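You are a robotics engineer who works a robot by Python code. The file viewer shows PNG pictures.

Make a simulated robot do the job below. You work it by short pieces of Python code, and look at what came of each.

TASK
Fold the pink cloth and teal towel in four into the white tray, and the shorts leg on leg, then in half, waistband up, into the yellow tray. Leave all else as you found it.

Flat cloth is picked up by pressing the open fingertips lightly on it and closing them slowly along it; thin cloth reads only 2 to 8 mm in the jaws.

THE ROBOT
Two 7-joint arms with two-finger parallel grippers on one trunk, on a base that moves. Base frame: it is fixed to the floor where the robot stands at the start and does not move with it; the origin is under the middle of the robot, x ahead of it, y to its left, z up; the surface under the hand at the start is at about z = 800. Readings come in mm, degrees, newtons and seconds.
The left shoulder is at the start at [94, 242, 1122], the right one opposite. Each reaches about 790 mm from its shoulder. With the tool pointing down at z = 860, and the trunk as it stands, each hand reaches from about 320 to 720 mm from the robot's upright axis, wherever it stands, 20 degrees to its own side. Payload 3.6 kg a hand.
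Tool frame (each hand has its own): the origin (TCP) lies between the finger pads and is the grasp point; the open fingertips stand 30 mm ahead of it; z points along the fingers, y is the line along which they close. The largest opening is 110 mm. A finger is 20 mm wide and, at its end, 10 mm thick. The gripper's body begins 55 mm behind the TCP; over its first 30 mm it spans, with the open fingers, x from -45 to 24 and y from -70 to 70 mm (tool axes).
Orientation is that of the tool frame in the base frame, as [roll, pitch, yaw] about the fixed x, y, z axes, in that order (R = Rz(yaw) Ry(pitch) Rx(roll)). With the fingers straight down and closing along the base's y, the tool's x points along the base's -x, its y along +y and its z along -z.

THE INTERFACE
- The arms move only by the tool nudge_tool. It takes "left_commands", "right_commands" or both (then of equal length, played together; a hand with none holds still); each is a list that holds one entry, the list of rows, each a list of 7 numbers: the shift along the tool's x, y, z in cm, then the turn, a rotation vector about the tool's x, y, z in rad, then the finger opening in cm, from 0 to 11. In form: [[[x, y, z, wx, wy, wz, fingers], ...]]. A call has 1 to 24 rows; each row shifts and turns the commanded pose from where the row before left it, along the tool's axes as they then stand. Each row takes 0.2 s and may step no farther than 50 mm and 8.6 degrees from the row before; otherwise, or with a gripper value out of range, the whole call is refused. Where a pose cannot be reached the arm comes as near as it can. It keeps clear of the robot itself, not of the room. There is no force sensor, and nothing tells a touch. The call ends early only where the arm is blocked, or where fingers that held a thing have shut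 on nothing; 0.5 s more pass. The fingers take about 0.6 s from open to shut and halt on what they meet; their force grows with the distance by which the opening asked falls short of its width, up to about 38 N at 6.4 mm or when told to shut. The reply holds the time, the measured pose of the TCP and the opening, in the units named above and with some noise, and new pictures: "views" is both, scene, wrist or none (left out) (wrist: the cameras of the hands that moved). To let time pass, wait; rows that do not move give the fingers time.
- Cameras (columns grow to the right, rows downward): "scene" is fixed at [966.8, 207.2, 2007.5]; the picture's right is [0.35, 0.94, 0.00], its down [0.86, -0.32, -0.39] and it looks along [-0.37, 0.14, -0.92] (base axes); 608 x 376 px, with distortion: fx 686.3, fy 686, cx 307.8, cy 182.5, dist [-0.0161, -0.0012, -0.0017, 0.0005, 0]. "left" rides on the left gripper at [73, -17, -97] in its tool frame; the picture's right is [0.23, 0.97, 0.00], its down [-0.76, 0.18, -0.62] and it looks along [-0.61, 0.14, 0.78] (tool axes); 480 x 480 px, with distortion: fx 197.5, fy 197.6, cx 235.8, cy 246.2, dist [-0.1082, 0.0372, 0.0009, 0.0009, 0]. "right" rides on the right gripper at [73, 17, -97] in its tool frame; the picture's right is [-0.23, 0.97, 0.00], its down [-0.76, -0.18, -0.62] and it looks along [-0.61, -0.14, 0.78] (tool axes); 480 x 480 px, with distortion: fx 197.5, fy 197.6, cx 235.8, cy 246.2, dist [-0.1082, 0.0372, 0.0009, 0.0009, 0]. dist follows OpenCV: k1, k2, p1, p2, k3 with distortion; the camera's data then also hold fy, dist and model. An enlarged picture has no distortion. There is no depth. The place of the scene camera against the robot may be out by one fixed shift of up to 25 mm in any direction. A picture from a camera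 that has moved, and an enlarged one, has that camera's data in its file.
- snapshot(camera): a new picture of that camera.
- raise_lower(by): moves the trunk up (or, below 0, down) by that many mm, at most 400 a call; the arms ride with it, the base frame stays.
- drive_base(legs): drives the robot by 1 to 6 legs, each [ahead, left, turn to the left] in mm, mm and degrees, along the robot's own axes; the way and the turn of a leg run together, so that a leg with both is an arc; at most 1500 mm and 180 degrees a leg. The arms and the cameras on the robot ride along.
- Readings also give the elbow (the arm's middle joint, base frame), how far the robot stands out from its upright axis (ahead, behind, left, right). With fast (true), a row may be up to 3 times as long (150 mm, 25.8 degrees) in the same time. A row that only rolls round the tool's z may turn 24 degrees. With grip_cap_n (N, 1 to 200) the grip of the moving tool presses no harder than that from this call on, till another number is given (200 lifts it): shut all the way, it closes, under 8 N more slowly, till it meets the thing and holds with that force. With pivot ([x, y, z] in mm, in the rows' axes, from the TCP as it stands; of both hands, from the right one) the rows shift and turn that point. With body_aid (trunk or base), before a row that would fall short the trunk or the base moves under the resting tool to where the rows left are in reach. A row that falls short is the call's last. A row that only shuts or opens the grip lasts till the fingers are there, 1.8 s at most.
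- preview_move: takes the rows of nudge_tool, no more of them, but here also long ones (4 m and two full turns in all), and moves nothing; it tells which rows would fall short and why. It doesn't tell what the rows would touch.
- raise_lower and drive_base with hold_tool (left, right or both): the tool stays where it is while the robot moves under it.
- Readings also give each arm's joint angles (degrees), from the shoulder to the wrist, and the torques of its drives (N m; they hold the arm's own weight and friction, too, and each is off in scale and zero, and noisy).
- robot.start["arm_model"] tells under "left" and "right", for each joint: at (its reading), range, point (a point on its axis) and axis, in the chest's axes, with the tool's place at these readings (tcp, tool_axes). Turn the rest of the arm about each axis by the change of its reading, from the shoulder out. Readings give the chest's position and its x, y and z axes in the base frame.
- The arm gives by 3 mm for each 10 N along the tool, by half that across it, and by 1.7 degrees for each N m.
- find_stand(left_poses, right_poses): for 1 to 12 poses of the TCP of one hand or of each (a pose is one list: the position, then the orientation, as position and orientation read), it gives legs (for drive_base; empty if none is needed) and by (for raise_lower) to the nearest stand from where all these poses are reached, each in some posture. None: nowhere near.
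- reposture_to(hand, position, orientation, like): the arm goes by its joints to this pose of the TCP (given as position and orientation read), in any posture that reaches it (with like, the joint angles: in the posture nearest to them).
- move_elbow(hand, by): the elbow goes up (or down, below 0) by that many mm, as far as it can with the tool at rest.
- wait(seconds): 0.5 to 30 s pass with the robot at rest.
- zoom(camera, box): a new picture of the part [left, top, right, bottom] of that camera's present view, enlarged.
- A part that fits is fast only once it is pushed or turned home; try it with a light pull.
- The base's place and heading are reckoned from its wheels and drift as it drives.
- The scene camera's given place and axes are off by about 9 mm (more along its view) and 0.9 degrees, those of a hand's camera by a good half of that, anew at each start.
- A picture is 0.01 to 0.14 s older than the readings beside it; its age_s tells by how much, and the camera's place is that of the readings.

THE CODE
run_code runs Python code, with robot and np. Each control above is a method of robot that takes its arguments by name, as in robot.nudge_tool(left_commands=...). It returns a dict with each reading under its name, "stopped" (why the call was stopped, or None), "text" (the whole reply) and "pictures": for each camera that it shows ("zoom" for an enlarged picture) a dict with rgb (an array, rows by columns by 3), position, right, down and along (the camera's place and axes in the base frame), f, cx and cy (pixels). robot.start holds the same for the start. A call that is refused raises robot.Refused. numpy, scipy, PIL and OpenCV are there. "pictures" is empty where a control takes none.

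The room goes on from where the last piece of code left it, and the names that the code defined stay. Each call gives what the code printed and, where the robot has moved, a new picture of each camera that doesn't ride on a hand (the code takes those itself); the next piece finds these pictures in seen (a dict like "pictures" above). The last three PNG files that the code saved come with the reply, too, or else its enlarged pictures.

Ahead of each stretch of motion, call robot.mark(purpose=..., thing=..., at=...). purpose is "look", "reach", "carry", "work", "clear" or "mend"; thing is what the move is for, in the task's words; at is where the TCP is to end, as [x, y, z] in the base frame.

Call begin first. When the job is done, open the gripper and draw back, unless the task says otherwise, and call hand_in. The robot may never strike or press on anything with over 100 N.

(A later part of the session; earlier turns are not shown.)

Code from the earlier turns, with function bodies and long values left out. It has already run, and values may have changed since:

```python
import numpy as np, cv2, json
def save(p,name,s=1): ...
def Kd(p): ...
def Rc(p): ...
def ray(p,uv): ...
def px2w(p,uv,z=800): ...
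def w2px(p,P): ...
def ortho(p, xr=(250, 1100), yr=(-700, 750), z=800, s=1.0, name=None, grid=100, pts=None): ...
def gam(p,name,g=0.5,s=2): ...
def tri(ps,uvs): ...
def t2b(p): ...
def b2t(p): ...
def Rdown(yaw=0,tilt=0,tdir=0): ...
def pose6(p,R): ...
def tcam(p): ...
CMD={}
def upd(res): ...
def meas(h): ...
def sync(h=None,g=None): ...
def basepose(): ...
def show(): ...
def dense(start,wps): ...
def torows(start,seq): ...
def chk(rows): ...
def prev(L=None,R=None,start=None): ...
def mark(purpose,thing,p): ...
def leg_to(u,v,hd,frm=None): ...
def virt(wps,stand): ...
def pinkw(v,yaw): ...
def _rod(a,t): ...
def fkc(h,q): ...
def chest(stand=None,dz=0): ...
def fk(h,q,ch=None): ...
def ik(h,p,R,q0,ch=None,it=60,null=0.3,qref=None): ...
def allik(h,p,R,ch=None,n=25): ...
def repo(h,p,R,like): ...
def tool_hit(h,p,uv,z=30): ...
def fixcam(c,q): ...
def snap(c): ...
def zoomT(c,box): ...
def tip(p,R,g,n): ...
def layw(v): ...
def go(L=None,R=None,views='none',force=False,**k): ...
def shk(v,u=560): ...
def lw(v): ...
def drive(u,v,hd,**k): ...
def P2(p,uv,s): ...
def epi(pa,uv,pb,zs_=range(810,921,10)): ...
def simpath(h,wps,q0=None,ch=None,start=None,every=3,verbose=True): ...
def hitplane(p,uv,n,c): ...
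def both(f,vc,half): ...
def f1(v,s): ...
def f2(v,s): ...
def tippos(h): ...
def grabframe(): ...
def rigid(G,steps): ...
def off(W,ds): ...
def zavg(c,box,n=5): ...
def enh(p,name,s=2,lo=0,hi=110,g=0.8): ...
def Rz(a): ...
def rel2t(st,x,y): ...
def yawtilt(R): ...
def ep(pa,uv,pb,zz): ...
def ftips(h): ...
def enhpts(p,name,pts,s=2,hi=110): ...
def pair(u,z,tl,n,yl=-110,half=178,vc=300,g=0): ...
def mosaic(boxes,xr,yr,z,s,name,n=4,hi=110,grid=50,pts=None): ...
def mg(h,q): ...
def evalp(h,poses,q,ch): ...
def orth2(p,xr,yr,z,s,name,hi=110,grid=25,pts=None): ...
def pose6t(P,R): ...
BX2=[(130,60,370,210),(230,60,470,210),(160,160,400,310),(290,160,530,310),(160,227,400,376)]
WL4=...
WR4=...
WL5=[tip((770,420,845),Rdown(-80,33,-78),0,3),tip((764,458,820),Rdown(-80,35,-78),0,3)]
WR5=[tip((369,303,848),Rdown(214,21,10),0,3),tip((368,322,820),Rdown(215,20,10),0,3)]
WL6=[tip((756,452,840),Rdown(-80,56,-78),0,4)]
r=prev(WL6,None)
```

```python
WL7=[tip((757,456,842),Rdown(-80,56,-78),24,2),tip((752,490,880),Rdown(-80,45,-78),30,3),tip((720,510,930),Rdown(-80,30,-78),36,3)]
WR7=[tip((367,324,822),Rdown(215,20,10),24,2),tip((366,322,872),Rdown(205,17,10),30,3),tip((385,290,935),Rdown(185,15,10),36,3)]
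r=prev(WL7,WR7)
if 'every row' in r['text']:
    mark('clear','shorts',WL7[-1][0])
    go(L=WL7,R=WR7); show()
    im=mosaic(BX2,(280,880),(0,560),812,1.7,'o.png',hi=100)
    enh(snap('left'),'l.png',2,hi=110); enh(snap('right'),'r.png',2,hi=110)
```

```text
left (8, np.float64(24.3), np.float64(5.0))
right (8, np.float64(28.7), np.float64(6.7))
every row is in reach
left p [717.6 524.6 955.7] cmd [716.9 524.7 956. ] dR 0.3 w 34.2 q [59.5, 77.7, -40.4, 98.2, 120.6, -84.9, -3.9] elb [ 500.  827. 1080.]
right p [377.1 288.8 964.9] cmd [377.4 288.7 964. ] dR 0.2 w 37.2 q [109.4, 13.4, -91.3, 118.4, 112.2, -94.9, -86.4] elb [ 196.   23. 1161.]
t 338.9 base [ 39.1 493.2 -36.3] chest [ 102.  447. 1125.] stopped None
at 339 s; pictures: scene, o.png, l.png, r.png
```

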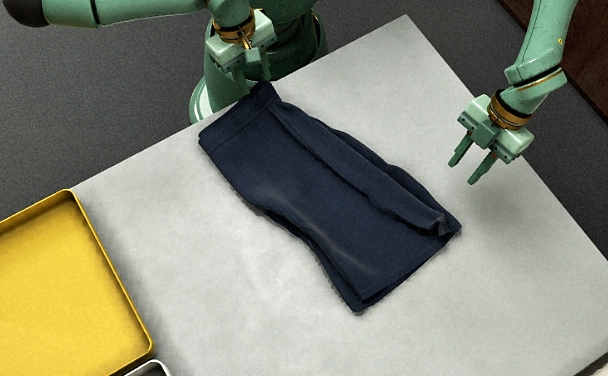

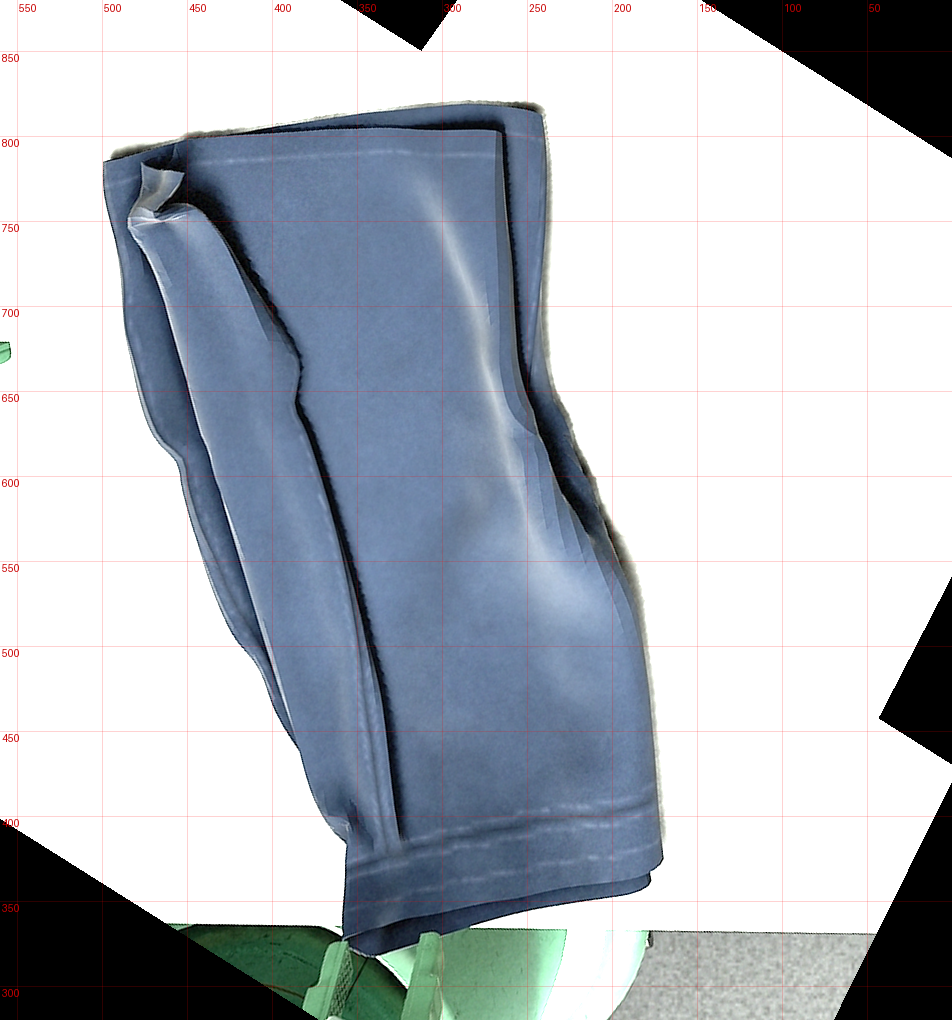

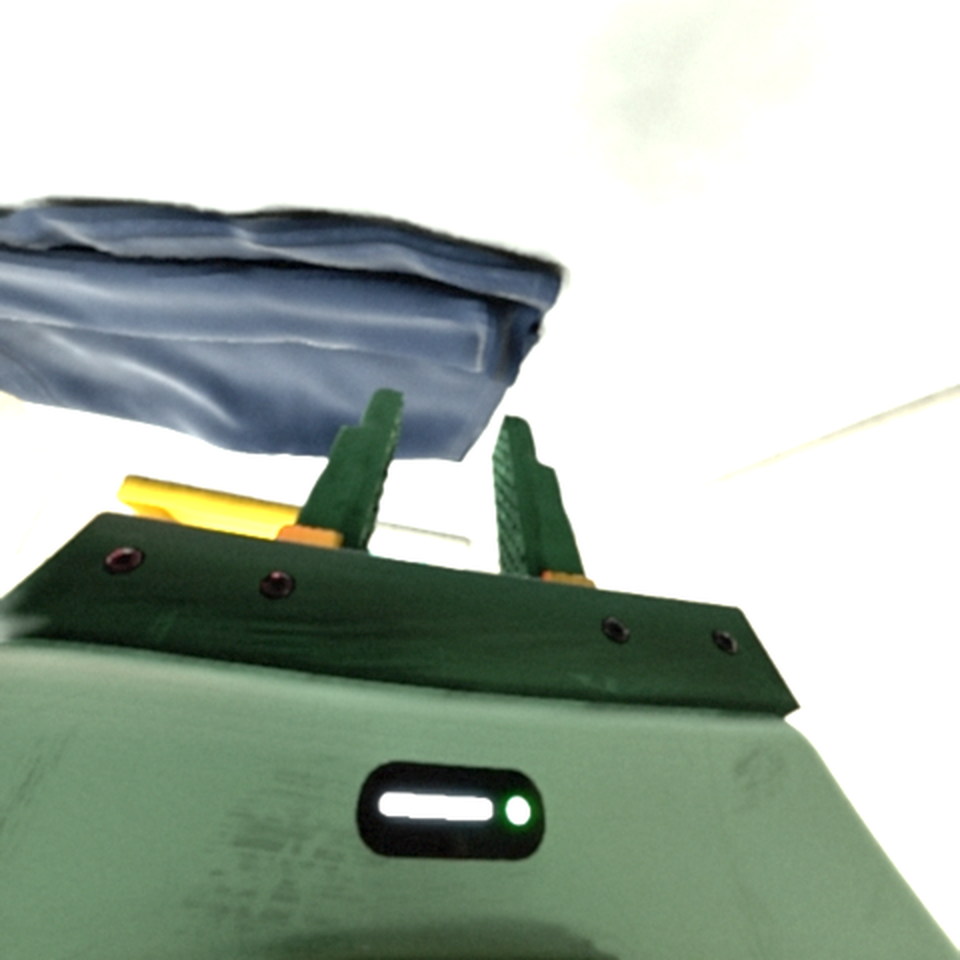

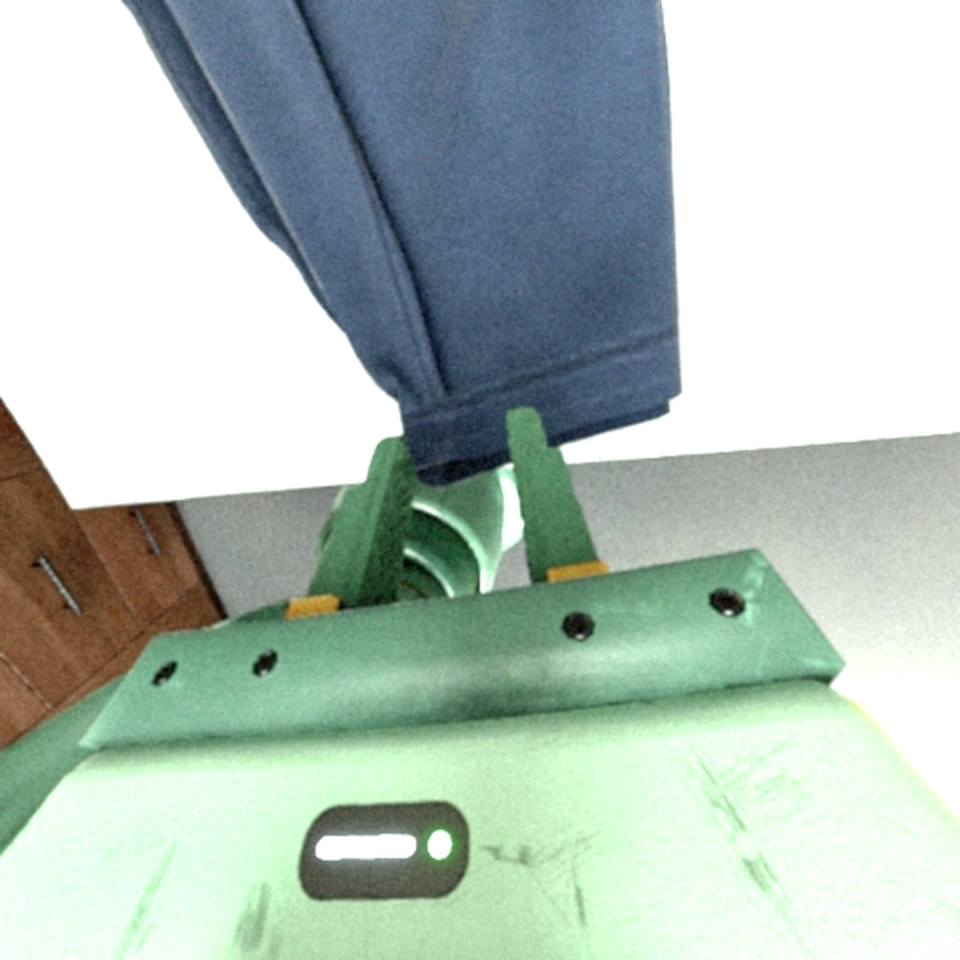

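```python
mark('reach','shorts',(430,335,964))
drive(50,212,12); show()
CMD['left'][2]=36; CMD['right'][2]=36
im=mosaic(BX2,(280,880),(0,560),812,1.7,'o.png',hi=100)
pr=snap('right'); enh(pr,'r.png',2,hi=110)
ps=snap('scene'); save(ps,'s.png',2)
```

```text
left p [479.1 745.4 955. ] cmd [479.1 745.4 955. ] dR 0.0 w 34.2 q [59.5, 77.5, -40.4, 98.1, 120.5, -84.9, -3.9] elb [ 109.  784. 1080.]
right p [428.3 335.  964.2] cmd [428.3 335.  964.2] dR 0.0 w 37.2 q [109.3, 13.3, -91.3, 118.4, 112.2, -94.9, -86.4] elb [ 506.   23. 1160.]
t 341.6 base [ 54.8 218.4  12.3] chest [ 127.  234. 1125.] stopped None
at 342 s; pictures: scene, o.png, r.png, s.png
```

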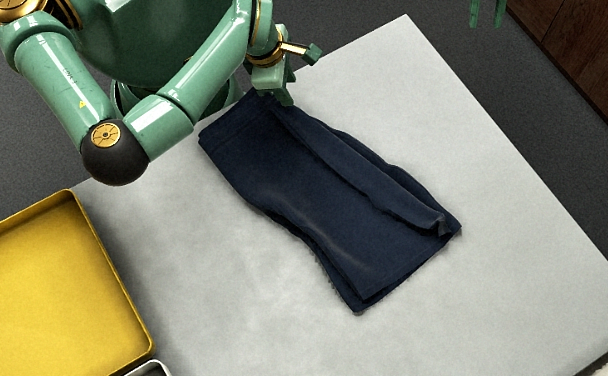

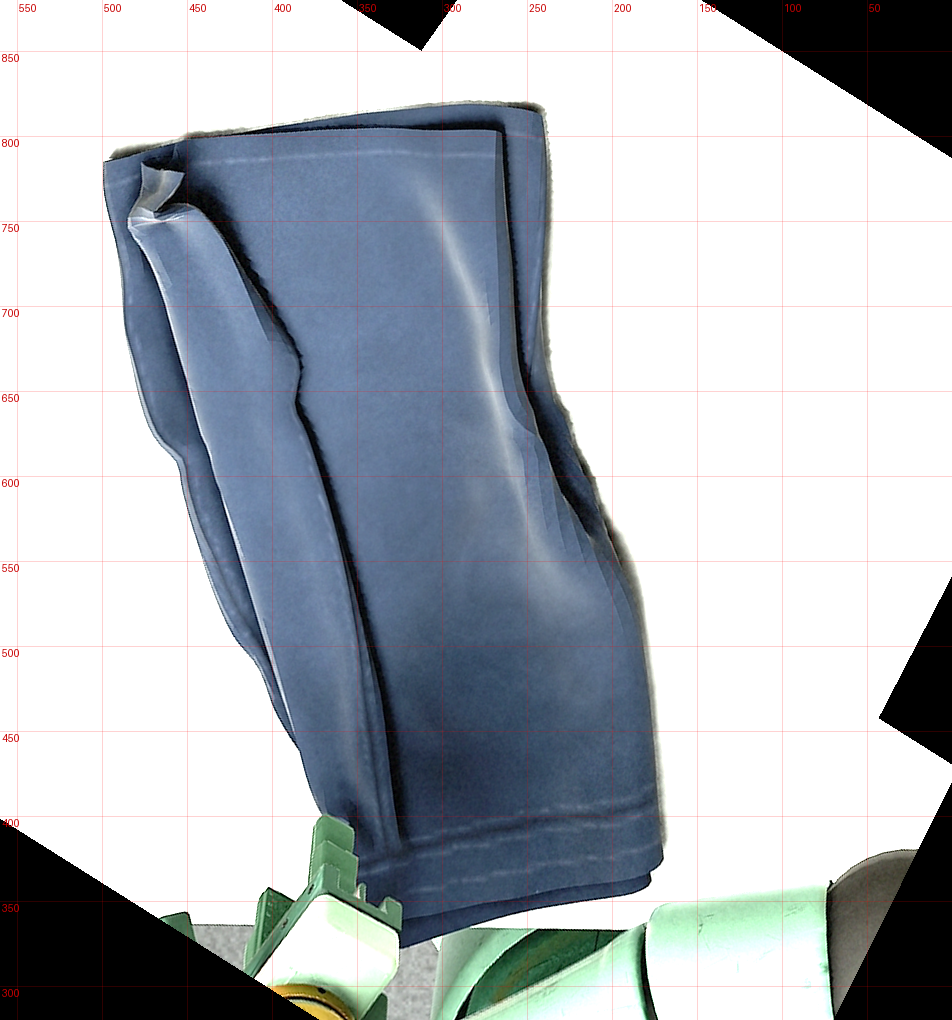

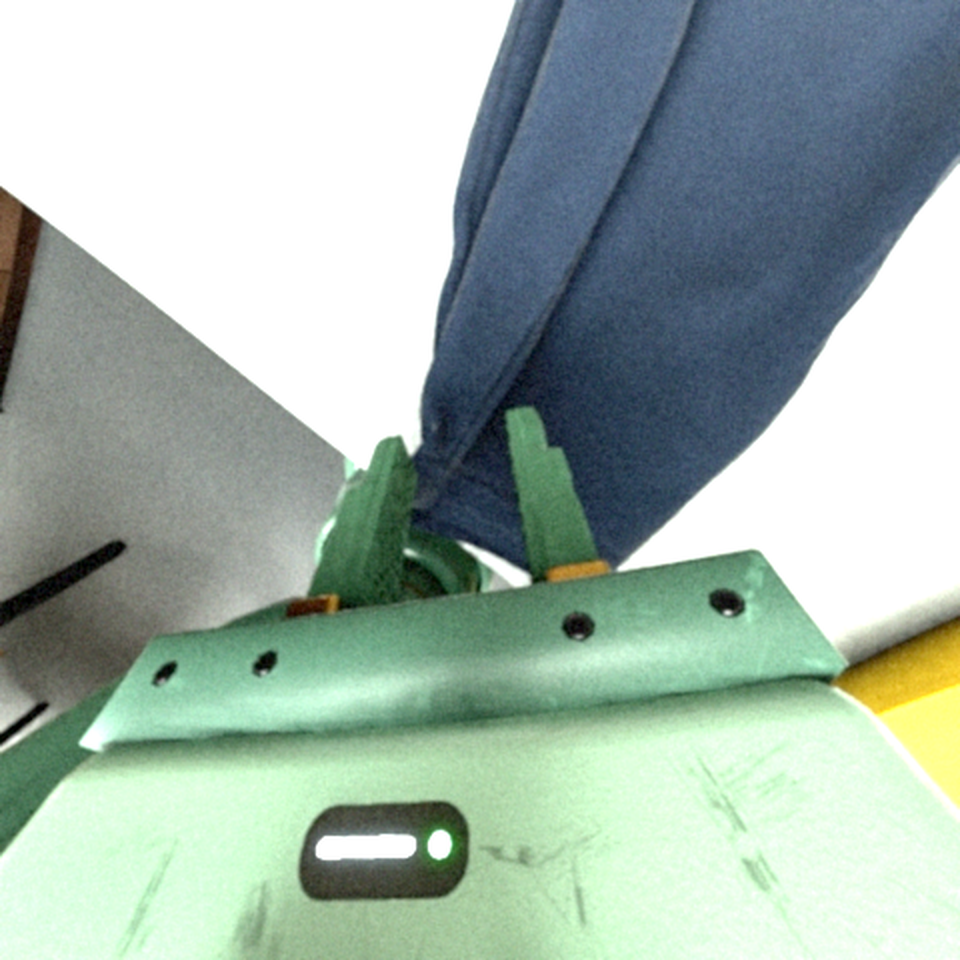

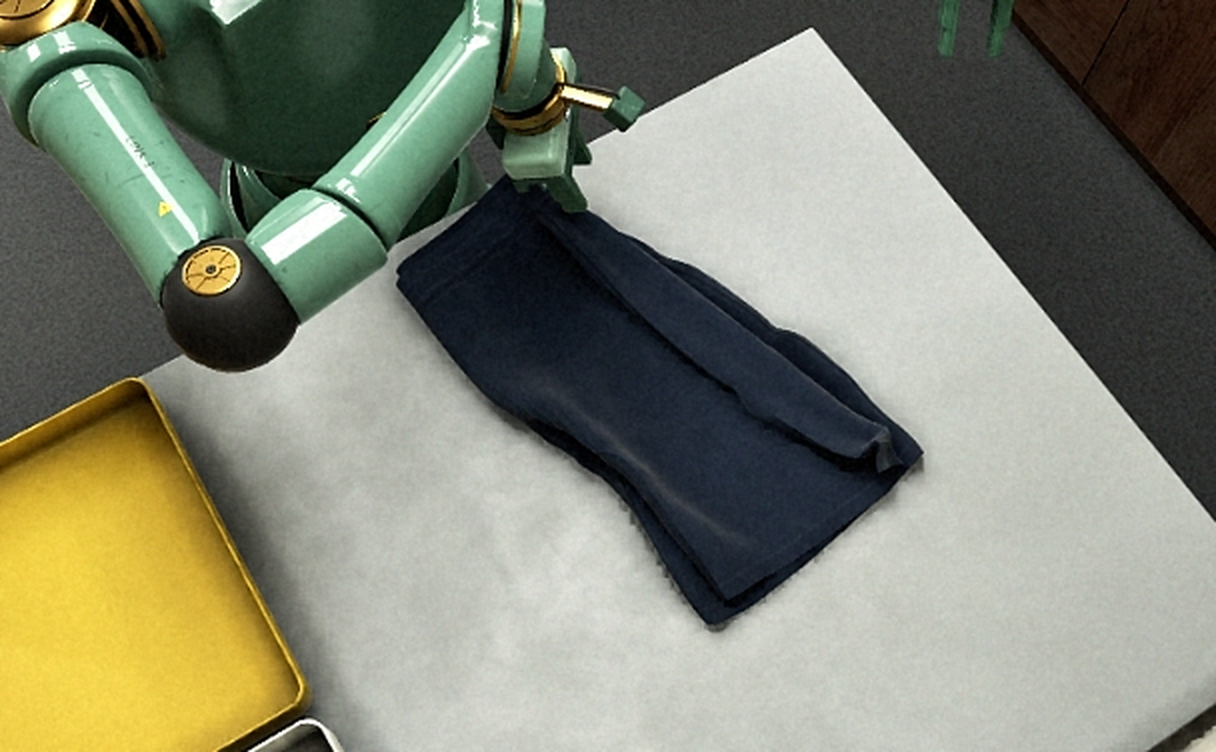

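```python
Rs=Rdown(105,33,105)
WR=[tip((545,310,905),Rdown(170,22,85),60,8),tip((655,330,848),Rs,90,9)]
WL=[tip((530,660,935),Rdown(-55,20,-45),40,8),tip((560,570,930),Rdown(-78,10,-70),50,9)]
r=prev(WL,WR)
if 'every row' in r['text']:
    mark('mend','shorts',WR[-1][0])
    go(L=WL,R=WR); show()
    zr=zavg('right',(40,60,440,340),5); enh(zr,'r.png',2,hi=110)
    zs=zavg('scene',(290,120,480,290),6); enhpts(zs,'z.png',ftips('right'),hi=110)
    zl=zavg('left',(0,0,480,330),4); enh(zl,'l.png',2,hi=110)
```

```text
left (17, np.float64(11.5), np.float64(3.1))
right (17, np.float64(17.0), np.float64(8.2))
every row is in reach
left p [558.9 574.9 959.9] cmd [558.2 574.9 959.5] dR 0.1 w 49.4 q [84.7, 42.2, -58.6, 88.4, 127.3, -126.2, -3.5] elb [ 291.  711. 1062.]
right p [659.2 313.6 873.1] cmd [659.2 314.2 873.2] dR 0.4 w 90.1 q [92.8, 19.0, -90.8, 63.1, 132.2, -73.7, -36.5] elb [ 505.   -8. 1072.]
t 345.4 base [ 54.7 218.7  12.2] chest [ 127.  234. 1125.] stopped None
at 345 s; pictures: scene, r.png, z.png, l.png
```

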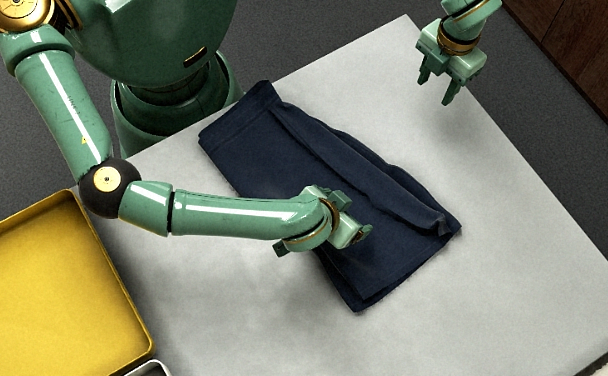

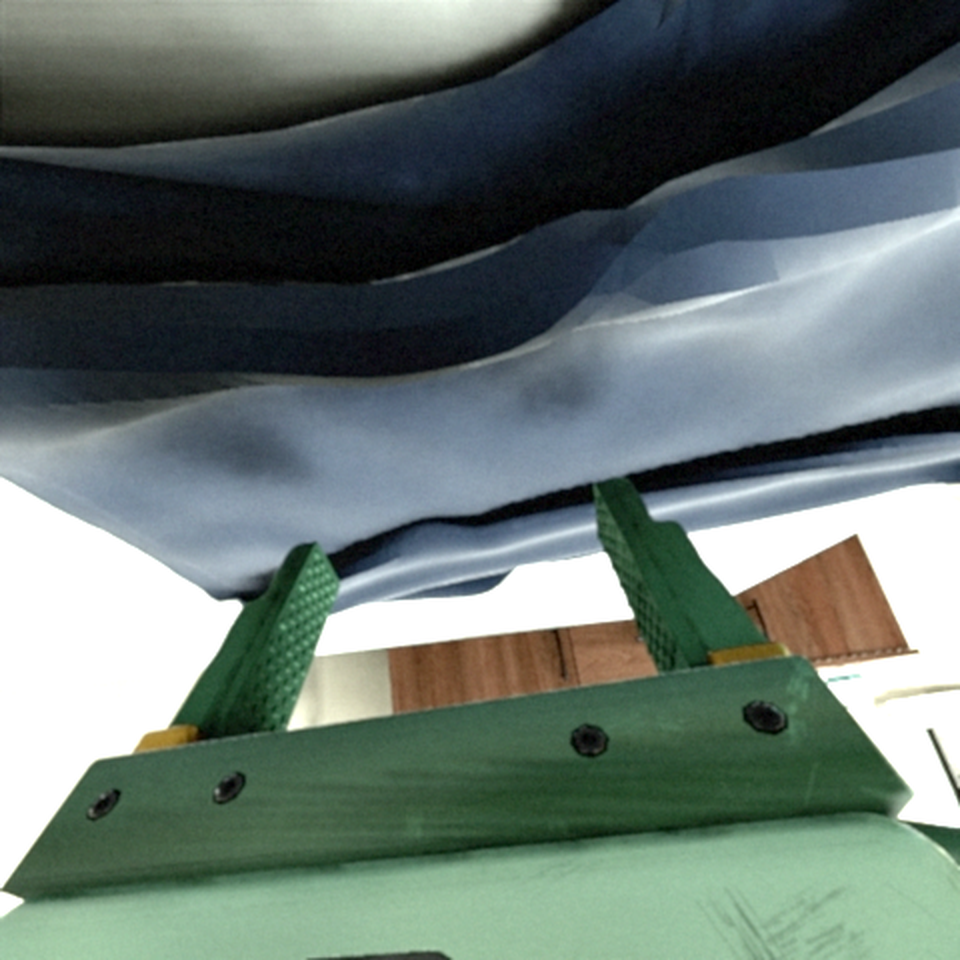

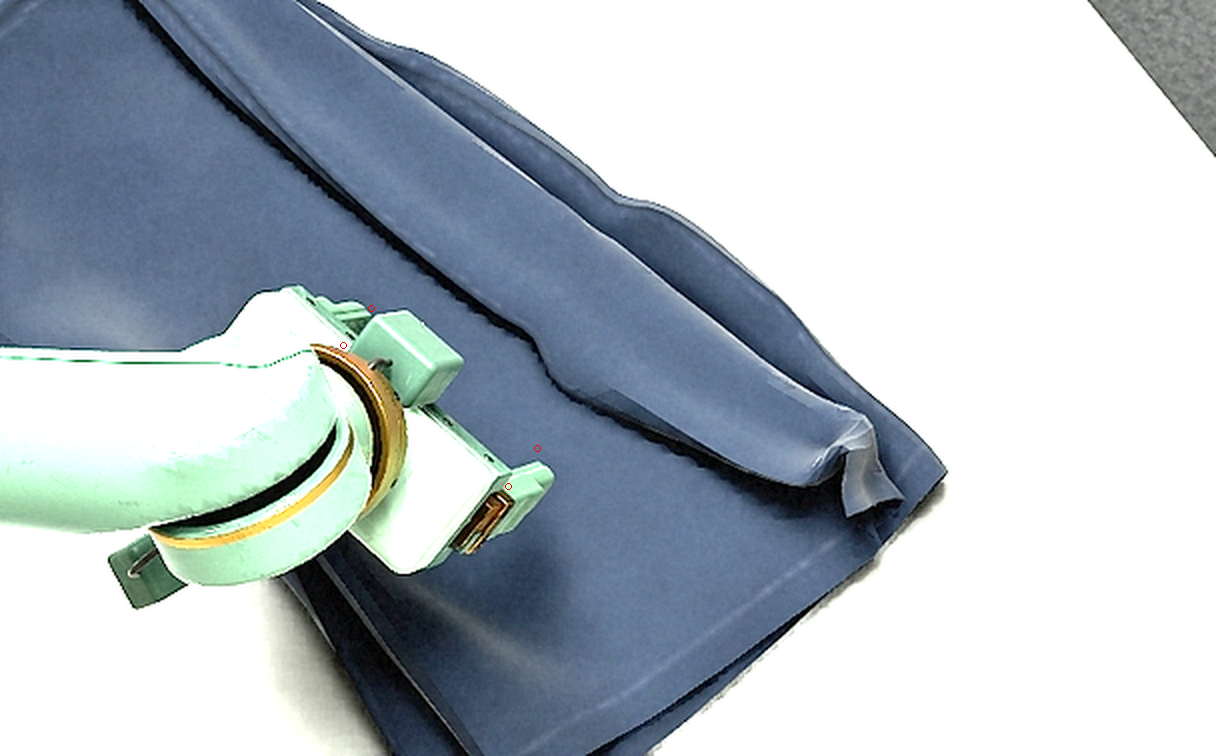

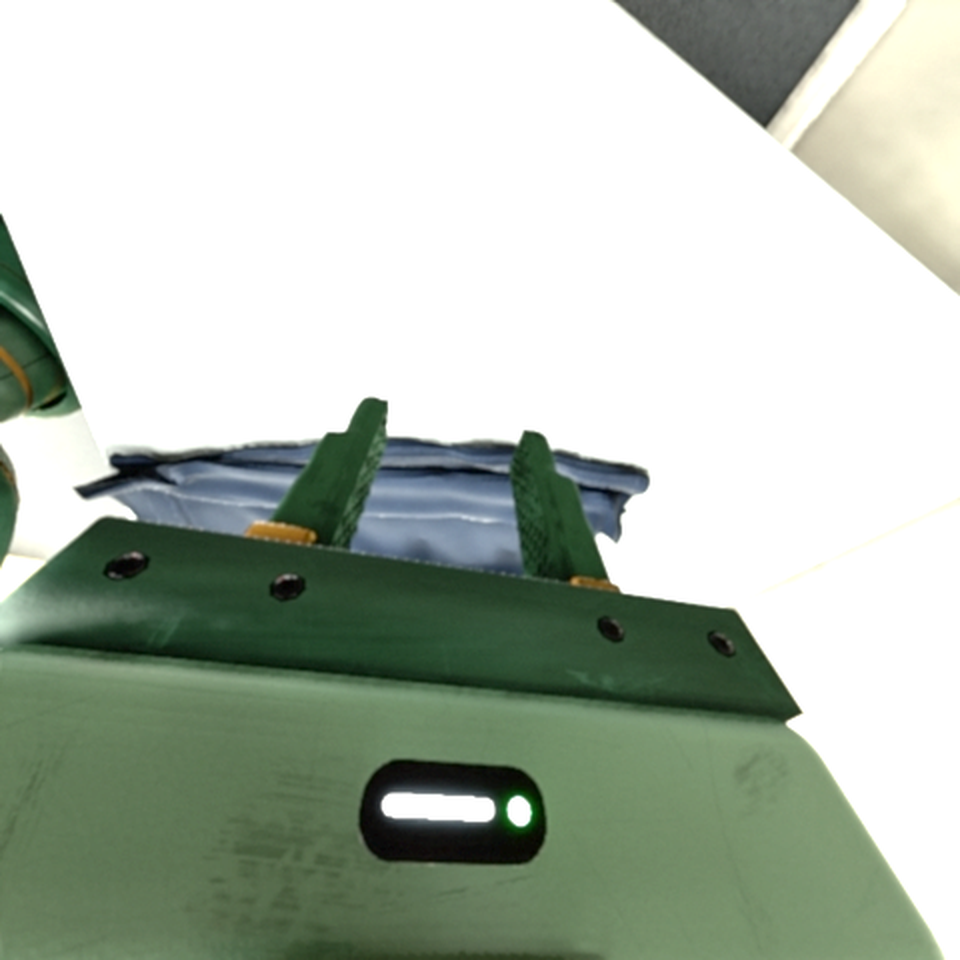

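```python
edge=px2w(zs,[P2(zs,a,2) for a in [(300,165),(400,250),(470,300),(530,337),(555,378),(640,420),(720,455),(800,485)]],816)-[4,-4,0]
print(edge.round())
def hitcurve(p,uv,curve):
    d=ray(p,[P2(p,uv,2)])[0]; o=p['position']; best=None
    for a,b in zip(curve[:-1],curve[1:]):
        M=np.c_[d[:2],(a-b)[:2]]; t,s=np.linalg.solve(M,(a-o)[:2])
        if -0.01<=s<=1.01: best=o+t*d
    return None if best is None else best.round(1)
for uv in [(520,498),(520,520),(520,540),(750,445),(750,472),(750,488),(420,520),(420,528),(360,545),(360,565)]:
    print(uv,hitcurve(zr,uv,edge))
# table height check at the bottom leg's inner edge
inner=px2w(zs,[P2(zs,a,2) for a in [(285,580),(330,650),(385,750)]],801)-[4,-4,0]; print(inner.round())
for uv in [(20,147),(200,140),(400,100)]: print(uv,px2w(zr,[P2(zr,uv,2)],800)[0].round())
```

```text
[[520. 350. 816.]
 [577. 364. 816.]
 [612. 377. 816.]
 [640. 389. 816.]
 [661. 387. 816.]
 [695. 407. 816.]
 [726. 426. 816.]
 [754. 446. 816.]]
(520, 498) [620.1 380.4 806.8]
(520, 520) [621.9 381.2 817.9]
(520, 540) [623.5 381.9 827.7]
(750, 445) [524.  350.8 807.2]
(750, 472) [527.9 351.9 819.9]
(750, 488) [530.2 352.4 827.2]
(420, 520) [667.6 391.3 808. ]
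(420, 528) [668.  391.5 812.2]
(360, 545) [699.1 409.3 809.6]
(360, 565) [699.7 409.6 820.5]
[[671. 247. 801.]
 [706. 246. 801.]
 [753. 242. 801.]]
(20, 147) [734. 257. 800.]
(200, 140) [702. 255. 800.]
(400, 100) [665. 249. 800.]
at 345 s; pictures: none, as the robot has not moved
```

```python
Rv=Rdown(107,2,107); dv=np.array([np.cos(np.radians(107)),np.sin(np.radians(107)),0]); c0=np.array([628,381,0.])
WR=[tip(c0-26*dv+[0,0,824],Rdown(107,8,107),100,4),tip(c0-20*dv+[0,0,809],Rv,100,2),tip(c0+20*dv+[0,0,809.5],Rv,100,4),tip(c0+55*dv+[0,0,813],Rv,100,3)]
r=prev(None,WR)
if 'every row' in r['text']:
    mark('mend','shorts',WR[-1][0])
    go(R=WR); show()
    zr=zavg('right',(0,40,480,340),4); enh(zr,'r.png',2,hi=110)
    zs=zavg('scene',(230,70,490,300),4); enh(zs,'z.png',2,hi=100)
    zl=zavg('left',(0,150,380,330),4); enh(zl,'l.png',2,hi=110)
```

```text
right (13, np.float64(14.9), np.float64(6.3))
every row is in reach
left p [558.2 574.7 960. ] cmd [558.2 574.9 959.5] dR 0.1 w 49.4 q [84.6, 42.3, -58.6, 88.5, 127.2, -126.0, -3.4] elb [ 290.  711. 1062.]
right p [611.4 431.2 842.8] cmd [612.2 432.6 843. ] dR 0.2 w 100.3 q [91.9, -23.1, -90.0, 20.5, 114.5, -97.6, -21.4] elb [ 430.  203. 1074.]
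t 348.7 base [ 54.7 218.7  12.2] chest [ 127.  234. 1126.] stopped None
at 349 s; pictures: scene, r.png, z.png, l.png
```

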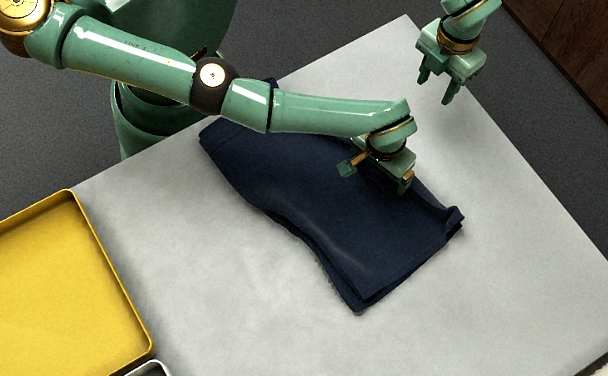

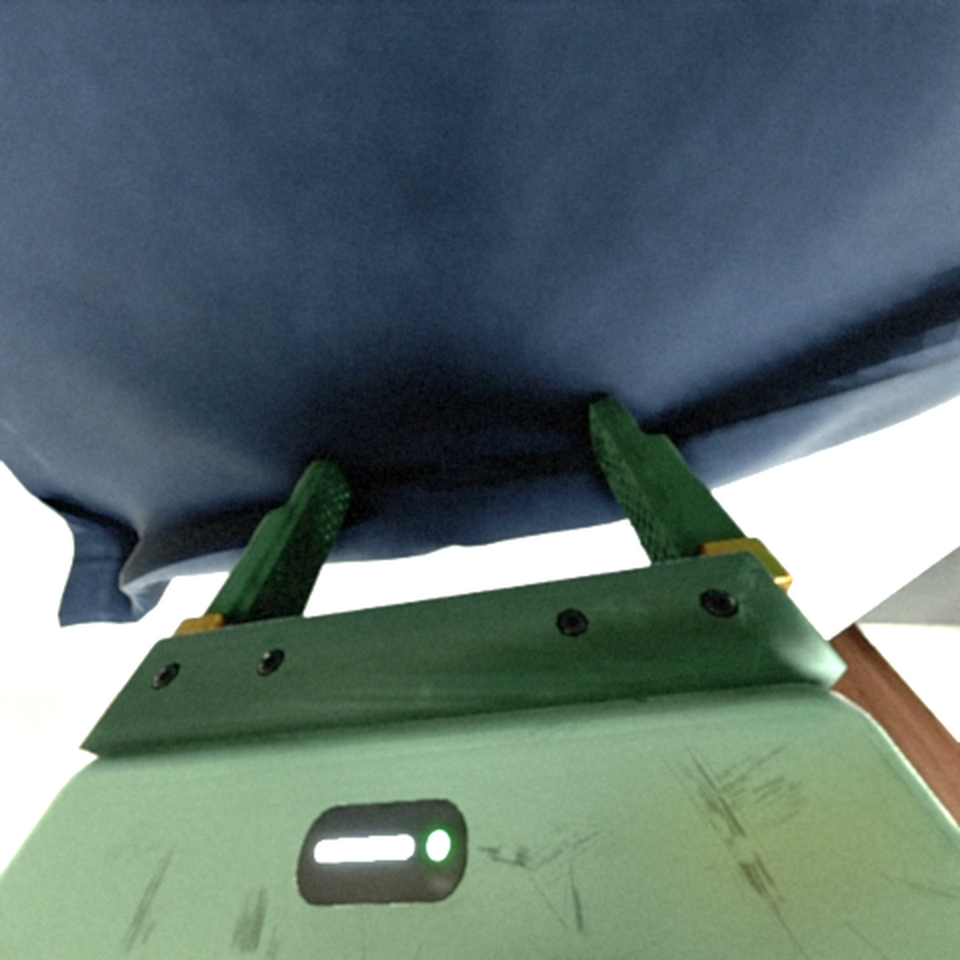

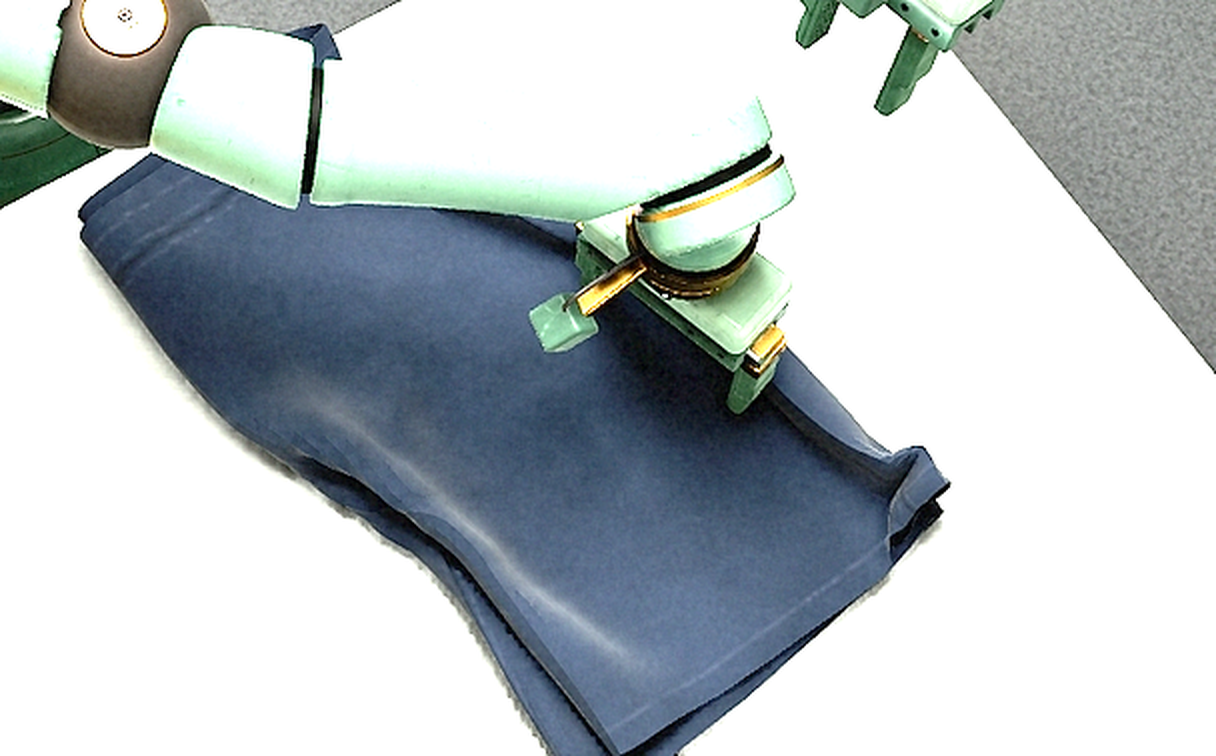

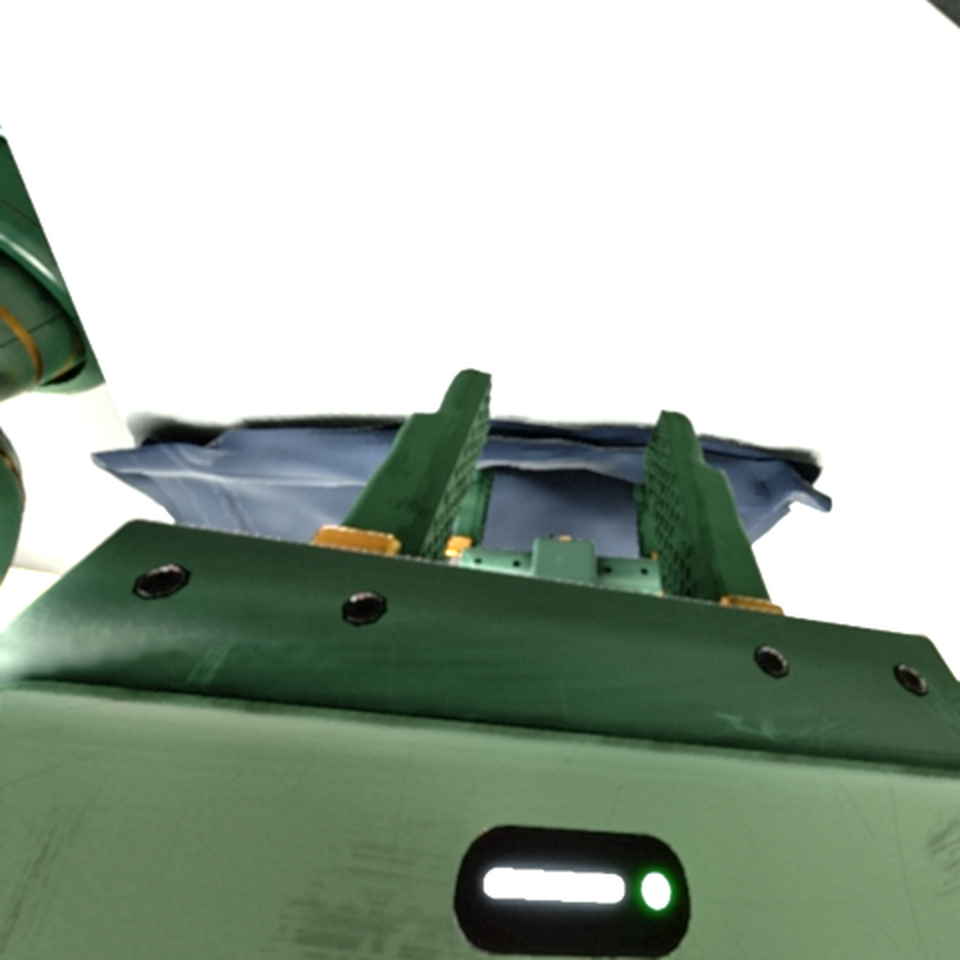

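```python
WR=[tip(c0+80*dv+[0,0,813],Rdown(107,10,107),100,3),tip(c0+105*dv+[0,0,815],Rdown(107,18,107),100,3)]
r=prev(None,WR)
if 'every row' in r['text']:
    mark('mend','shorts',WR[-1][0])
    go(R=WR); show()
    zr=zavg('right',(0,40,480,340),4); enh(zr,'r.png',2,hi=110)
    zs=zavg('scene',(230,70,490,300),4); enh(zs,'z.png',2,hi=100)
    zl=zavg('left',(0,150,380,330),4); enh(zl,'l.png',2,hi=110)
```

```text
right (6, np.float64(7.0), np.float64(2.7))
every row is in reach
left p [558.3 574.6 959.9] cmd [558.2 574.9 959.5] dR 0.0 w 49.4 q [84.6, 42.3, -58.6, 88.5, 127.2, -126.0, -3.4] elb [ 290.  711. 1062.]
right p [600.5 471.6 844. ] cmd [600.  472.5 843.5] dR 0.1 w 100.3 q [89.5, -20.1, -83.8, 25.0, 114.8, -85.9, -27.8] elb [ 439.  190. 1064.]
t 350.4 base [ 54.7 218.7  12.2] chest [ 127.  234. 1126.] stopped None
at 350 s; pictures: scene, r.png, z.png, l.png
```

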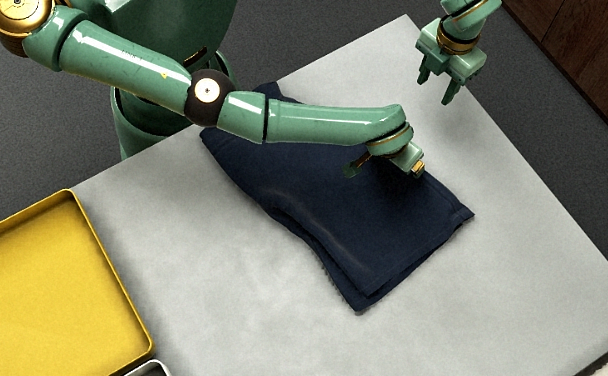

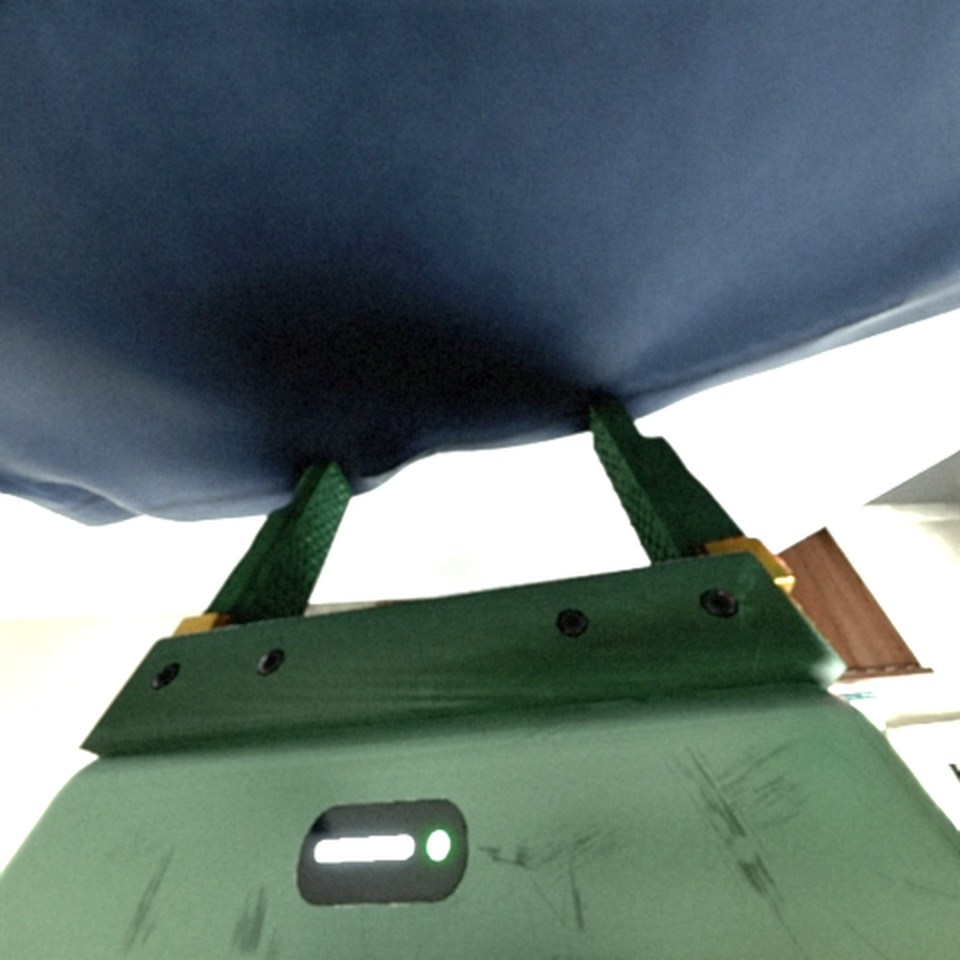

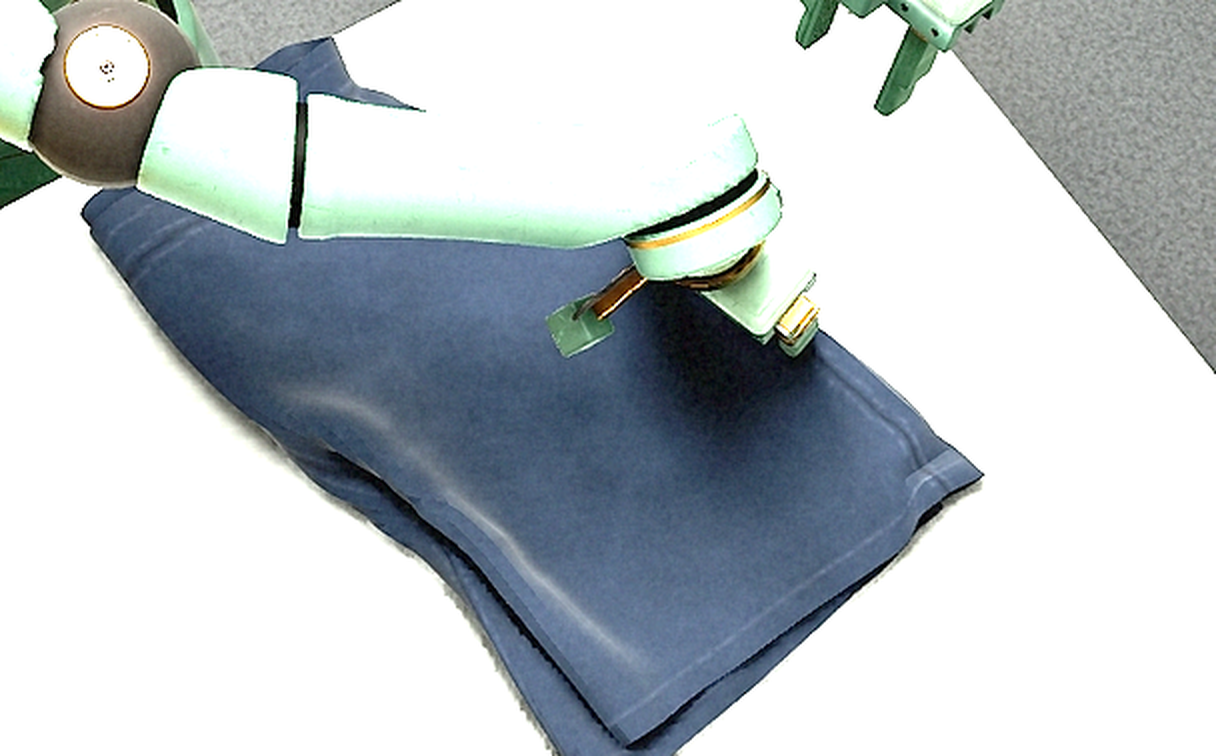

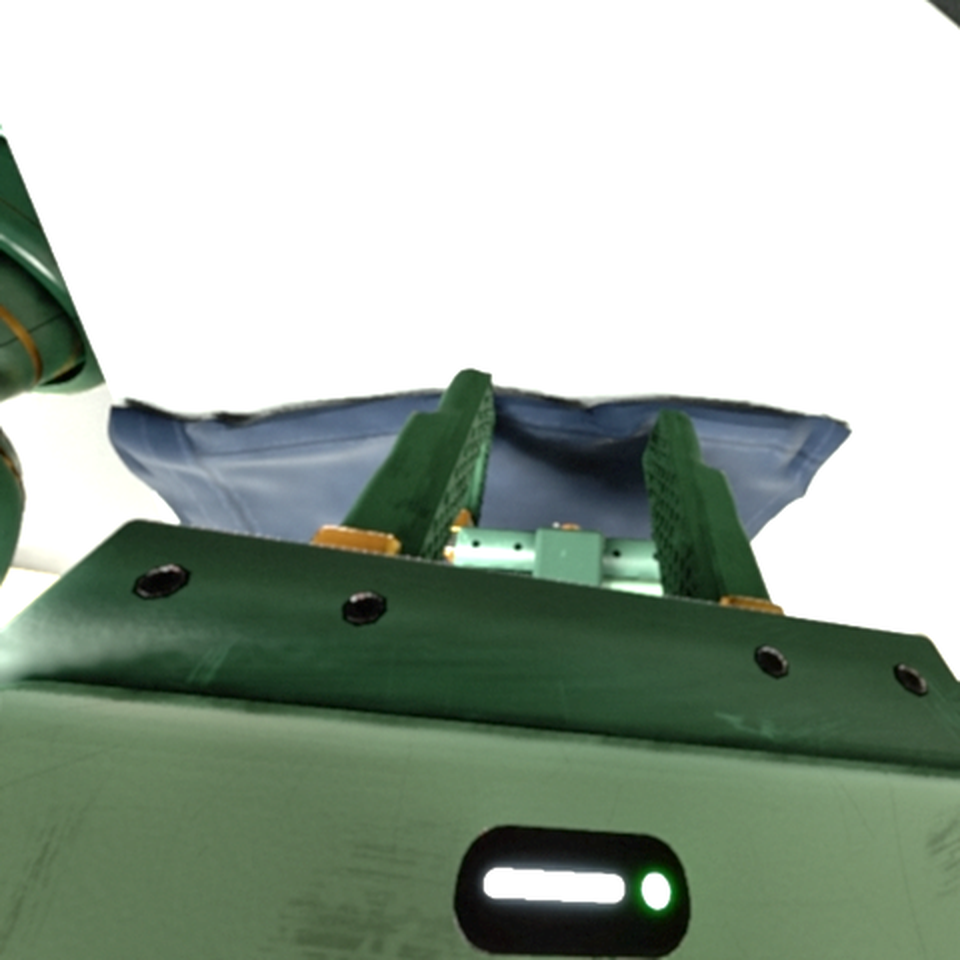

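```python
WR=[tip(c0+100*dv+[0,0,850],Rdown(107,18,107),90,2),tip((598,275,900),Rdown(103,5,107),58,9)]
mark('reach','shorts',WR[-1][0])
go(R=WR); show()
im=mosaic(BX2,(280,880),(0,560),812,1.7,'o.png',hi=100)
pr=snap('right'); enh(pr,'r.png',2,hi=110)
zl=zavg('left',(0,150,380,330),4); enh(zl,'l.png',2,hi=110)
```

```text
left p [558.1 574.8 960.1] cmd [558.2 574.9 959.5] dR 0.1 w 49.4 q [84.6, 42.3, -58.6, 88.5, 127.2, -126.0, -3.4] elb [ 290.  712. 1062.]
right p [598.5 271.7 929.7] cmd [598.8 272.5 929.9] dR 0.5 w 58.1 q [102.4, 21.0, -91.1, 85.7, 124.8, -101.8, 5.3] elb [ 509.  -19. 1124.]
t 353.1 base [ 54.7 218.7  12.2] chest [ 127.  234. 1126.] stopped None
at 353 s; pictures: scene, o.png, r.png, l.png
```

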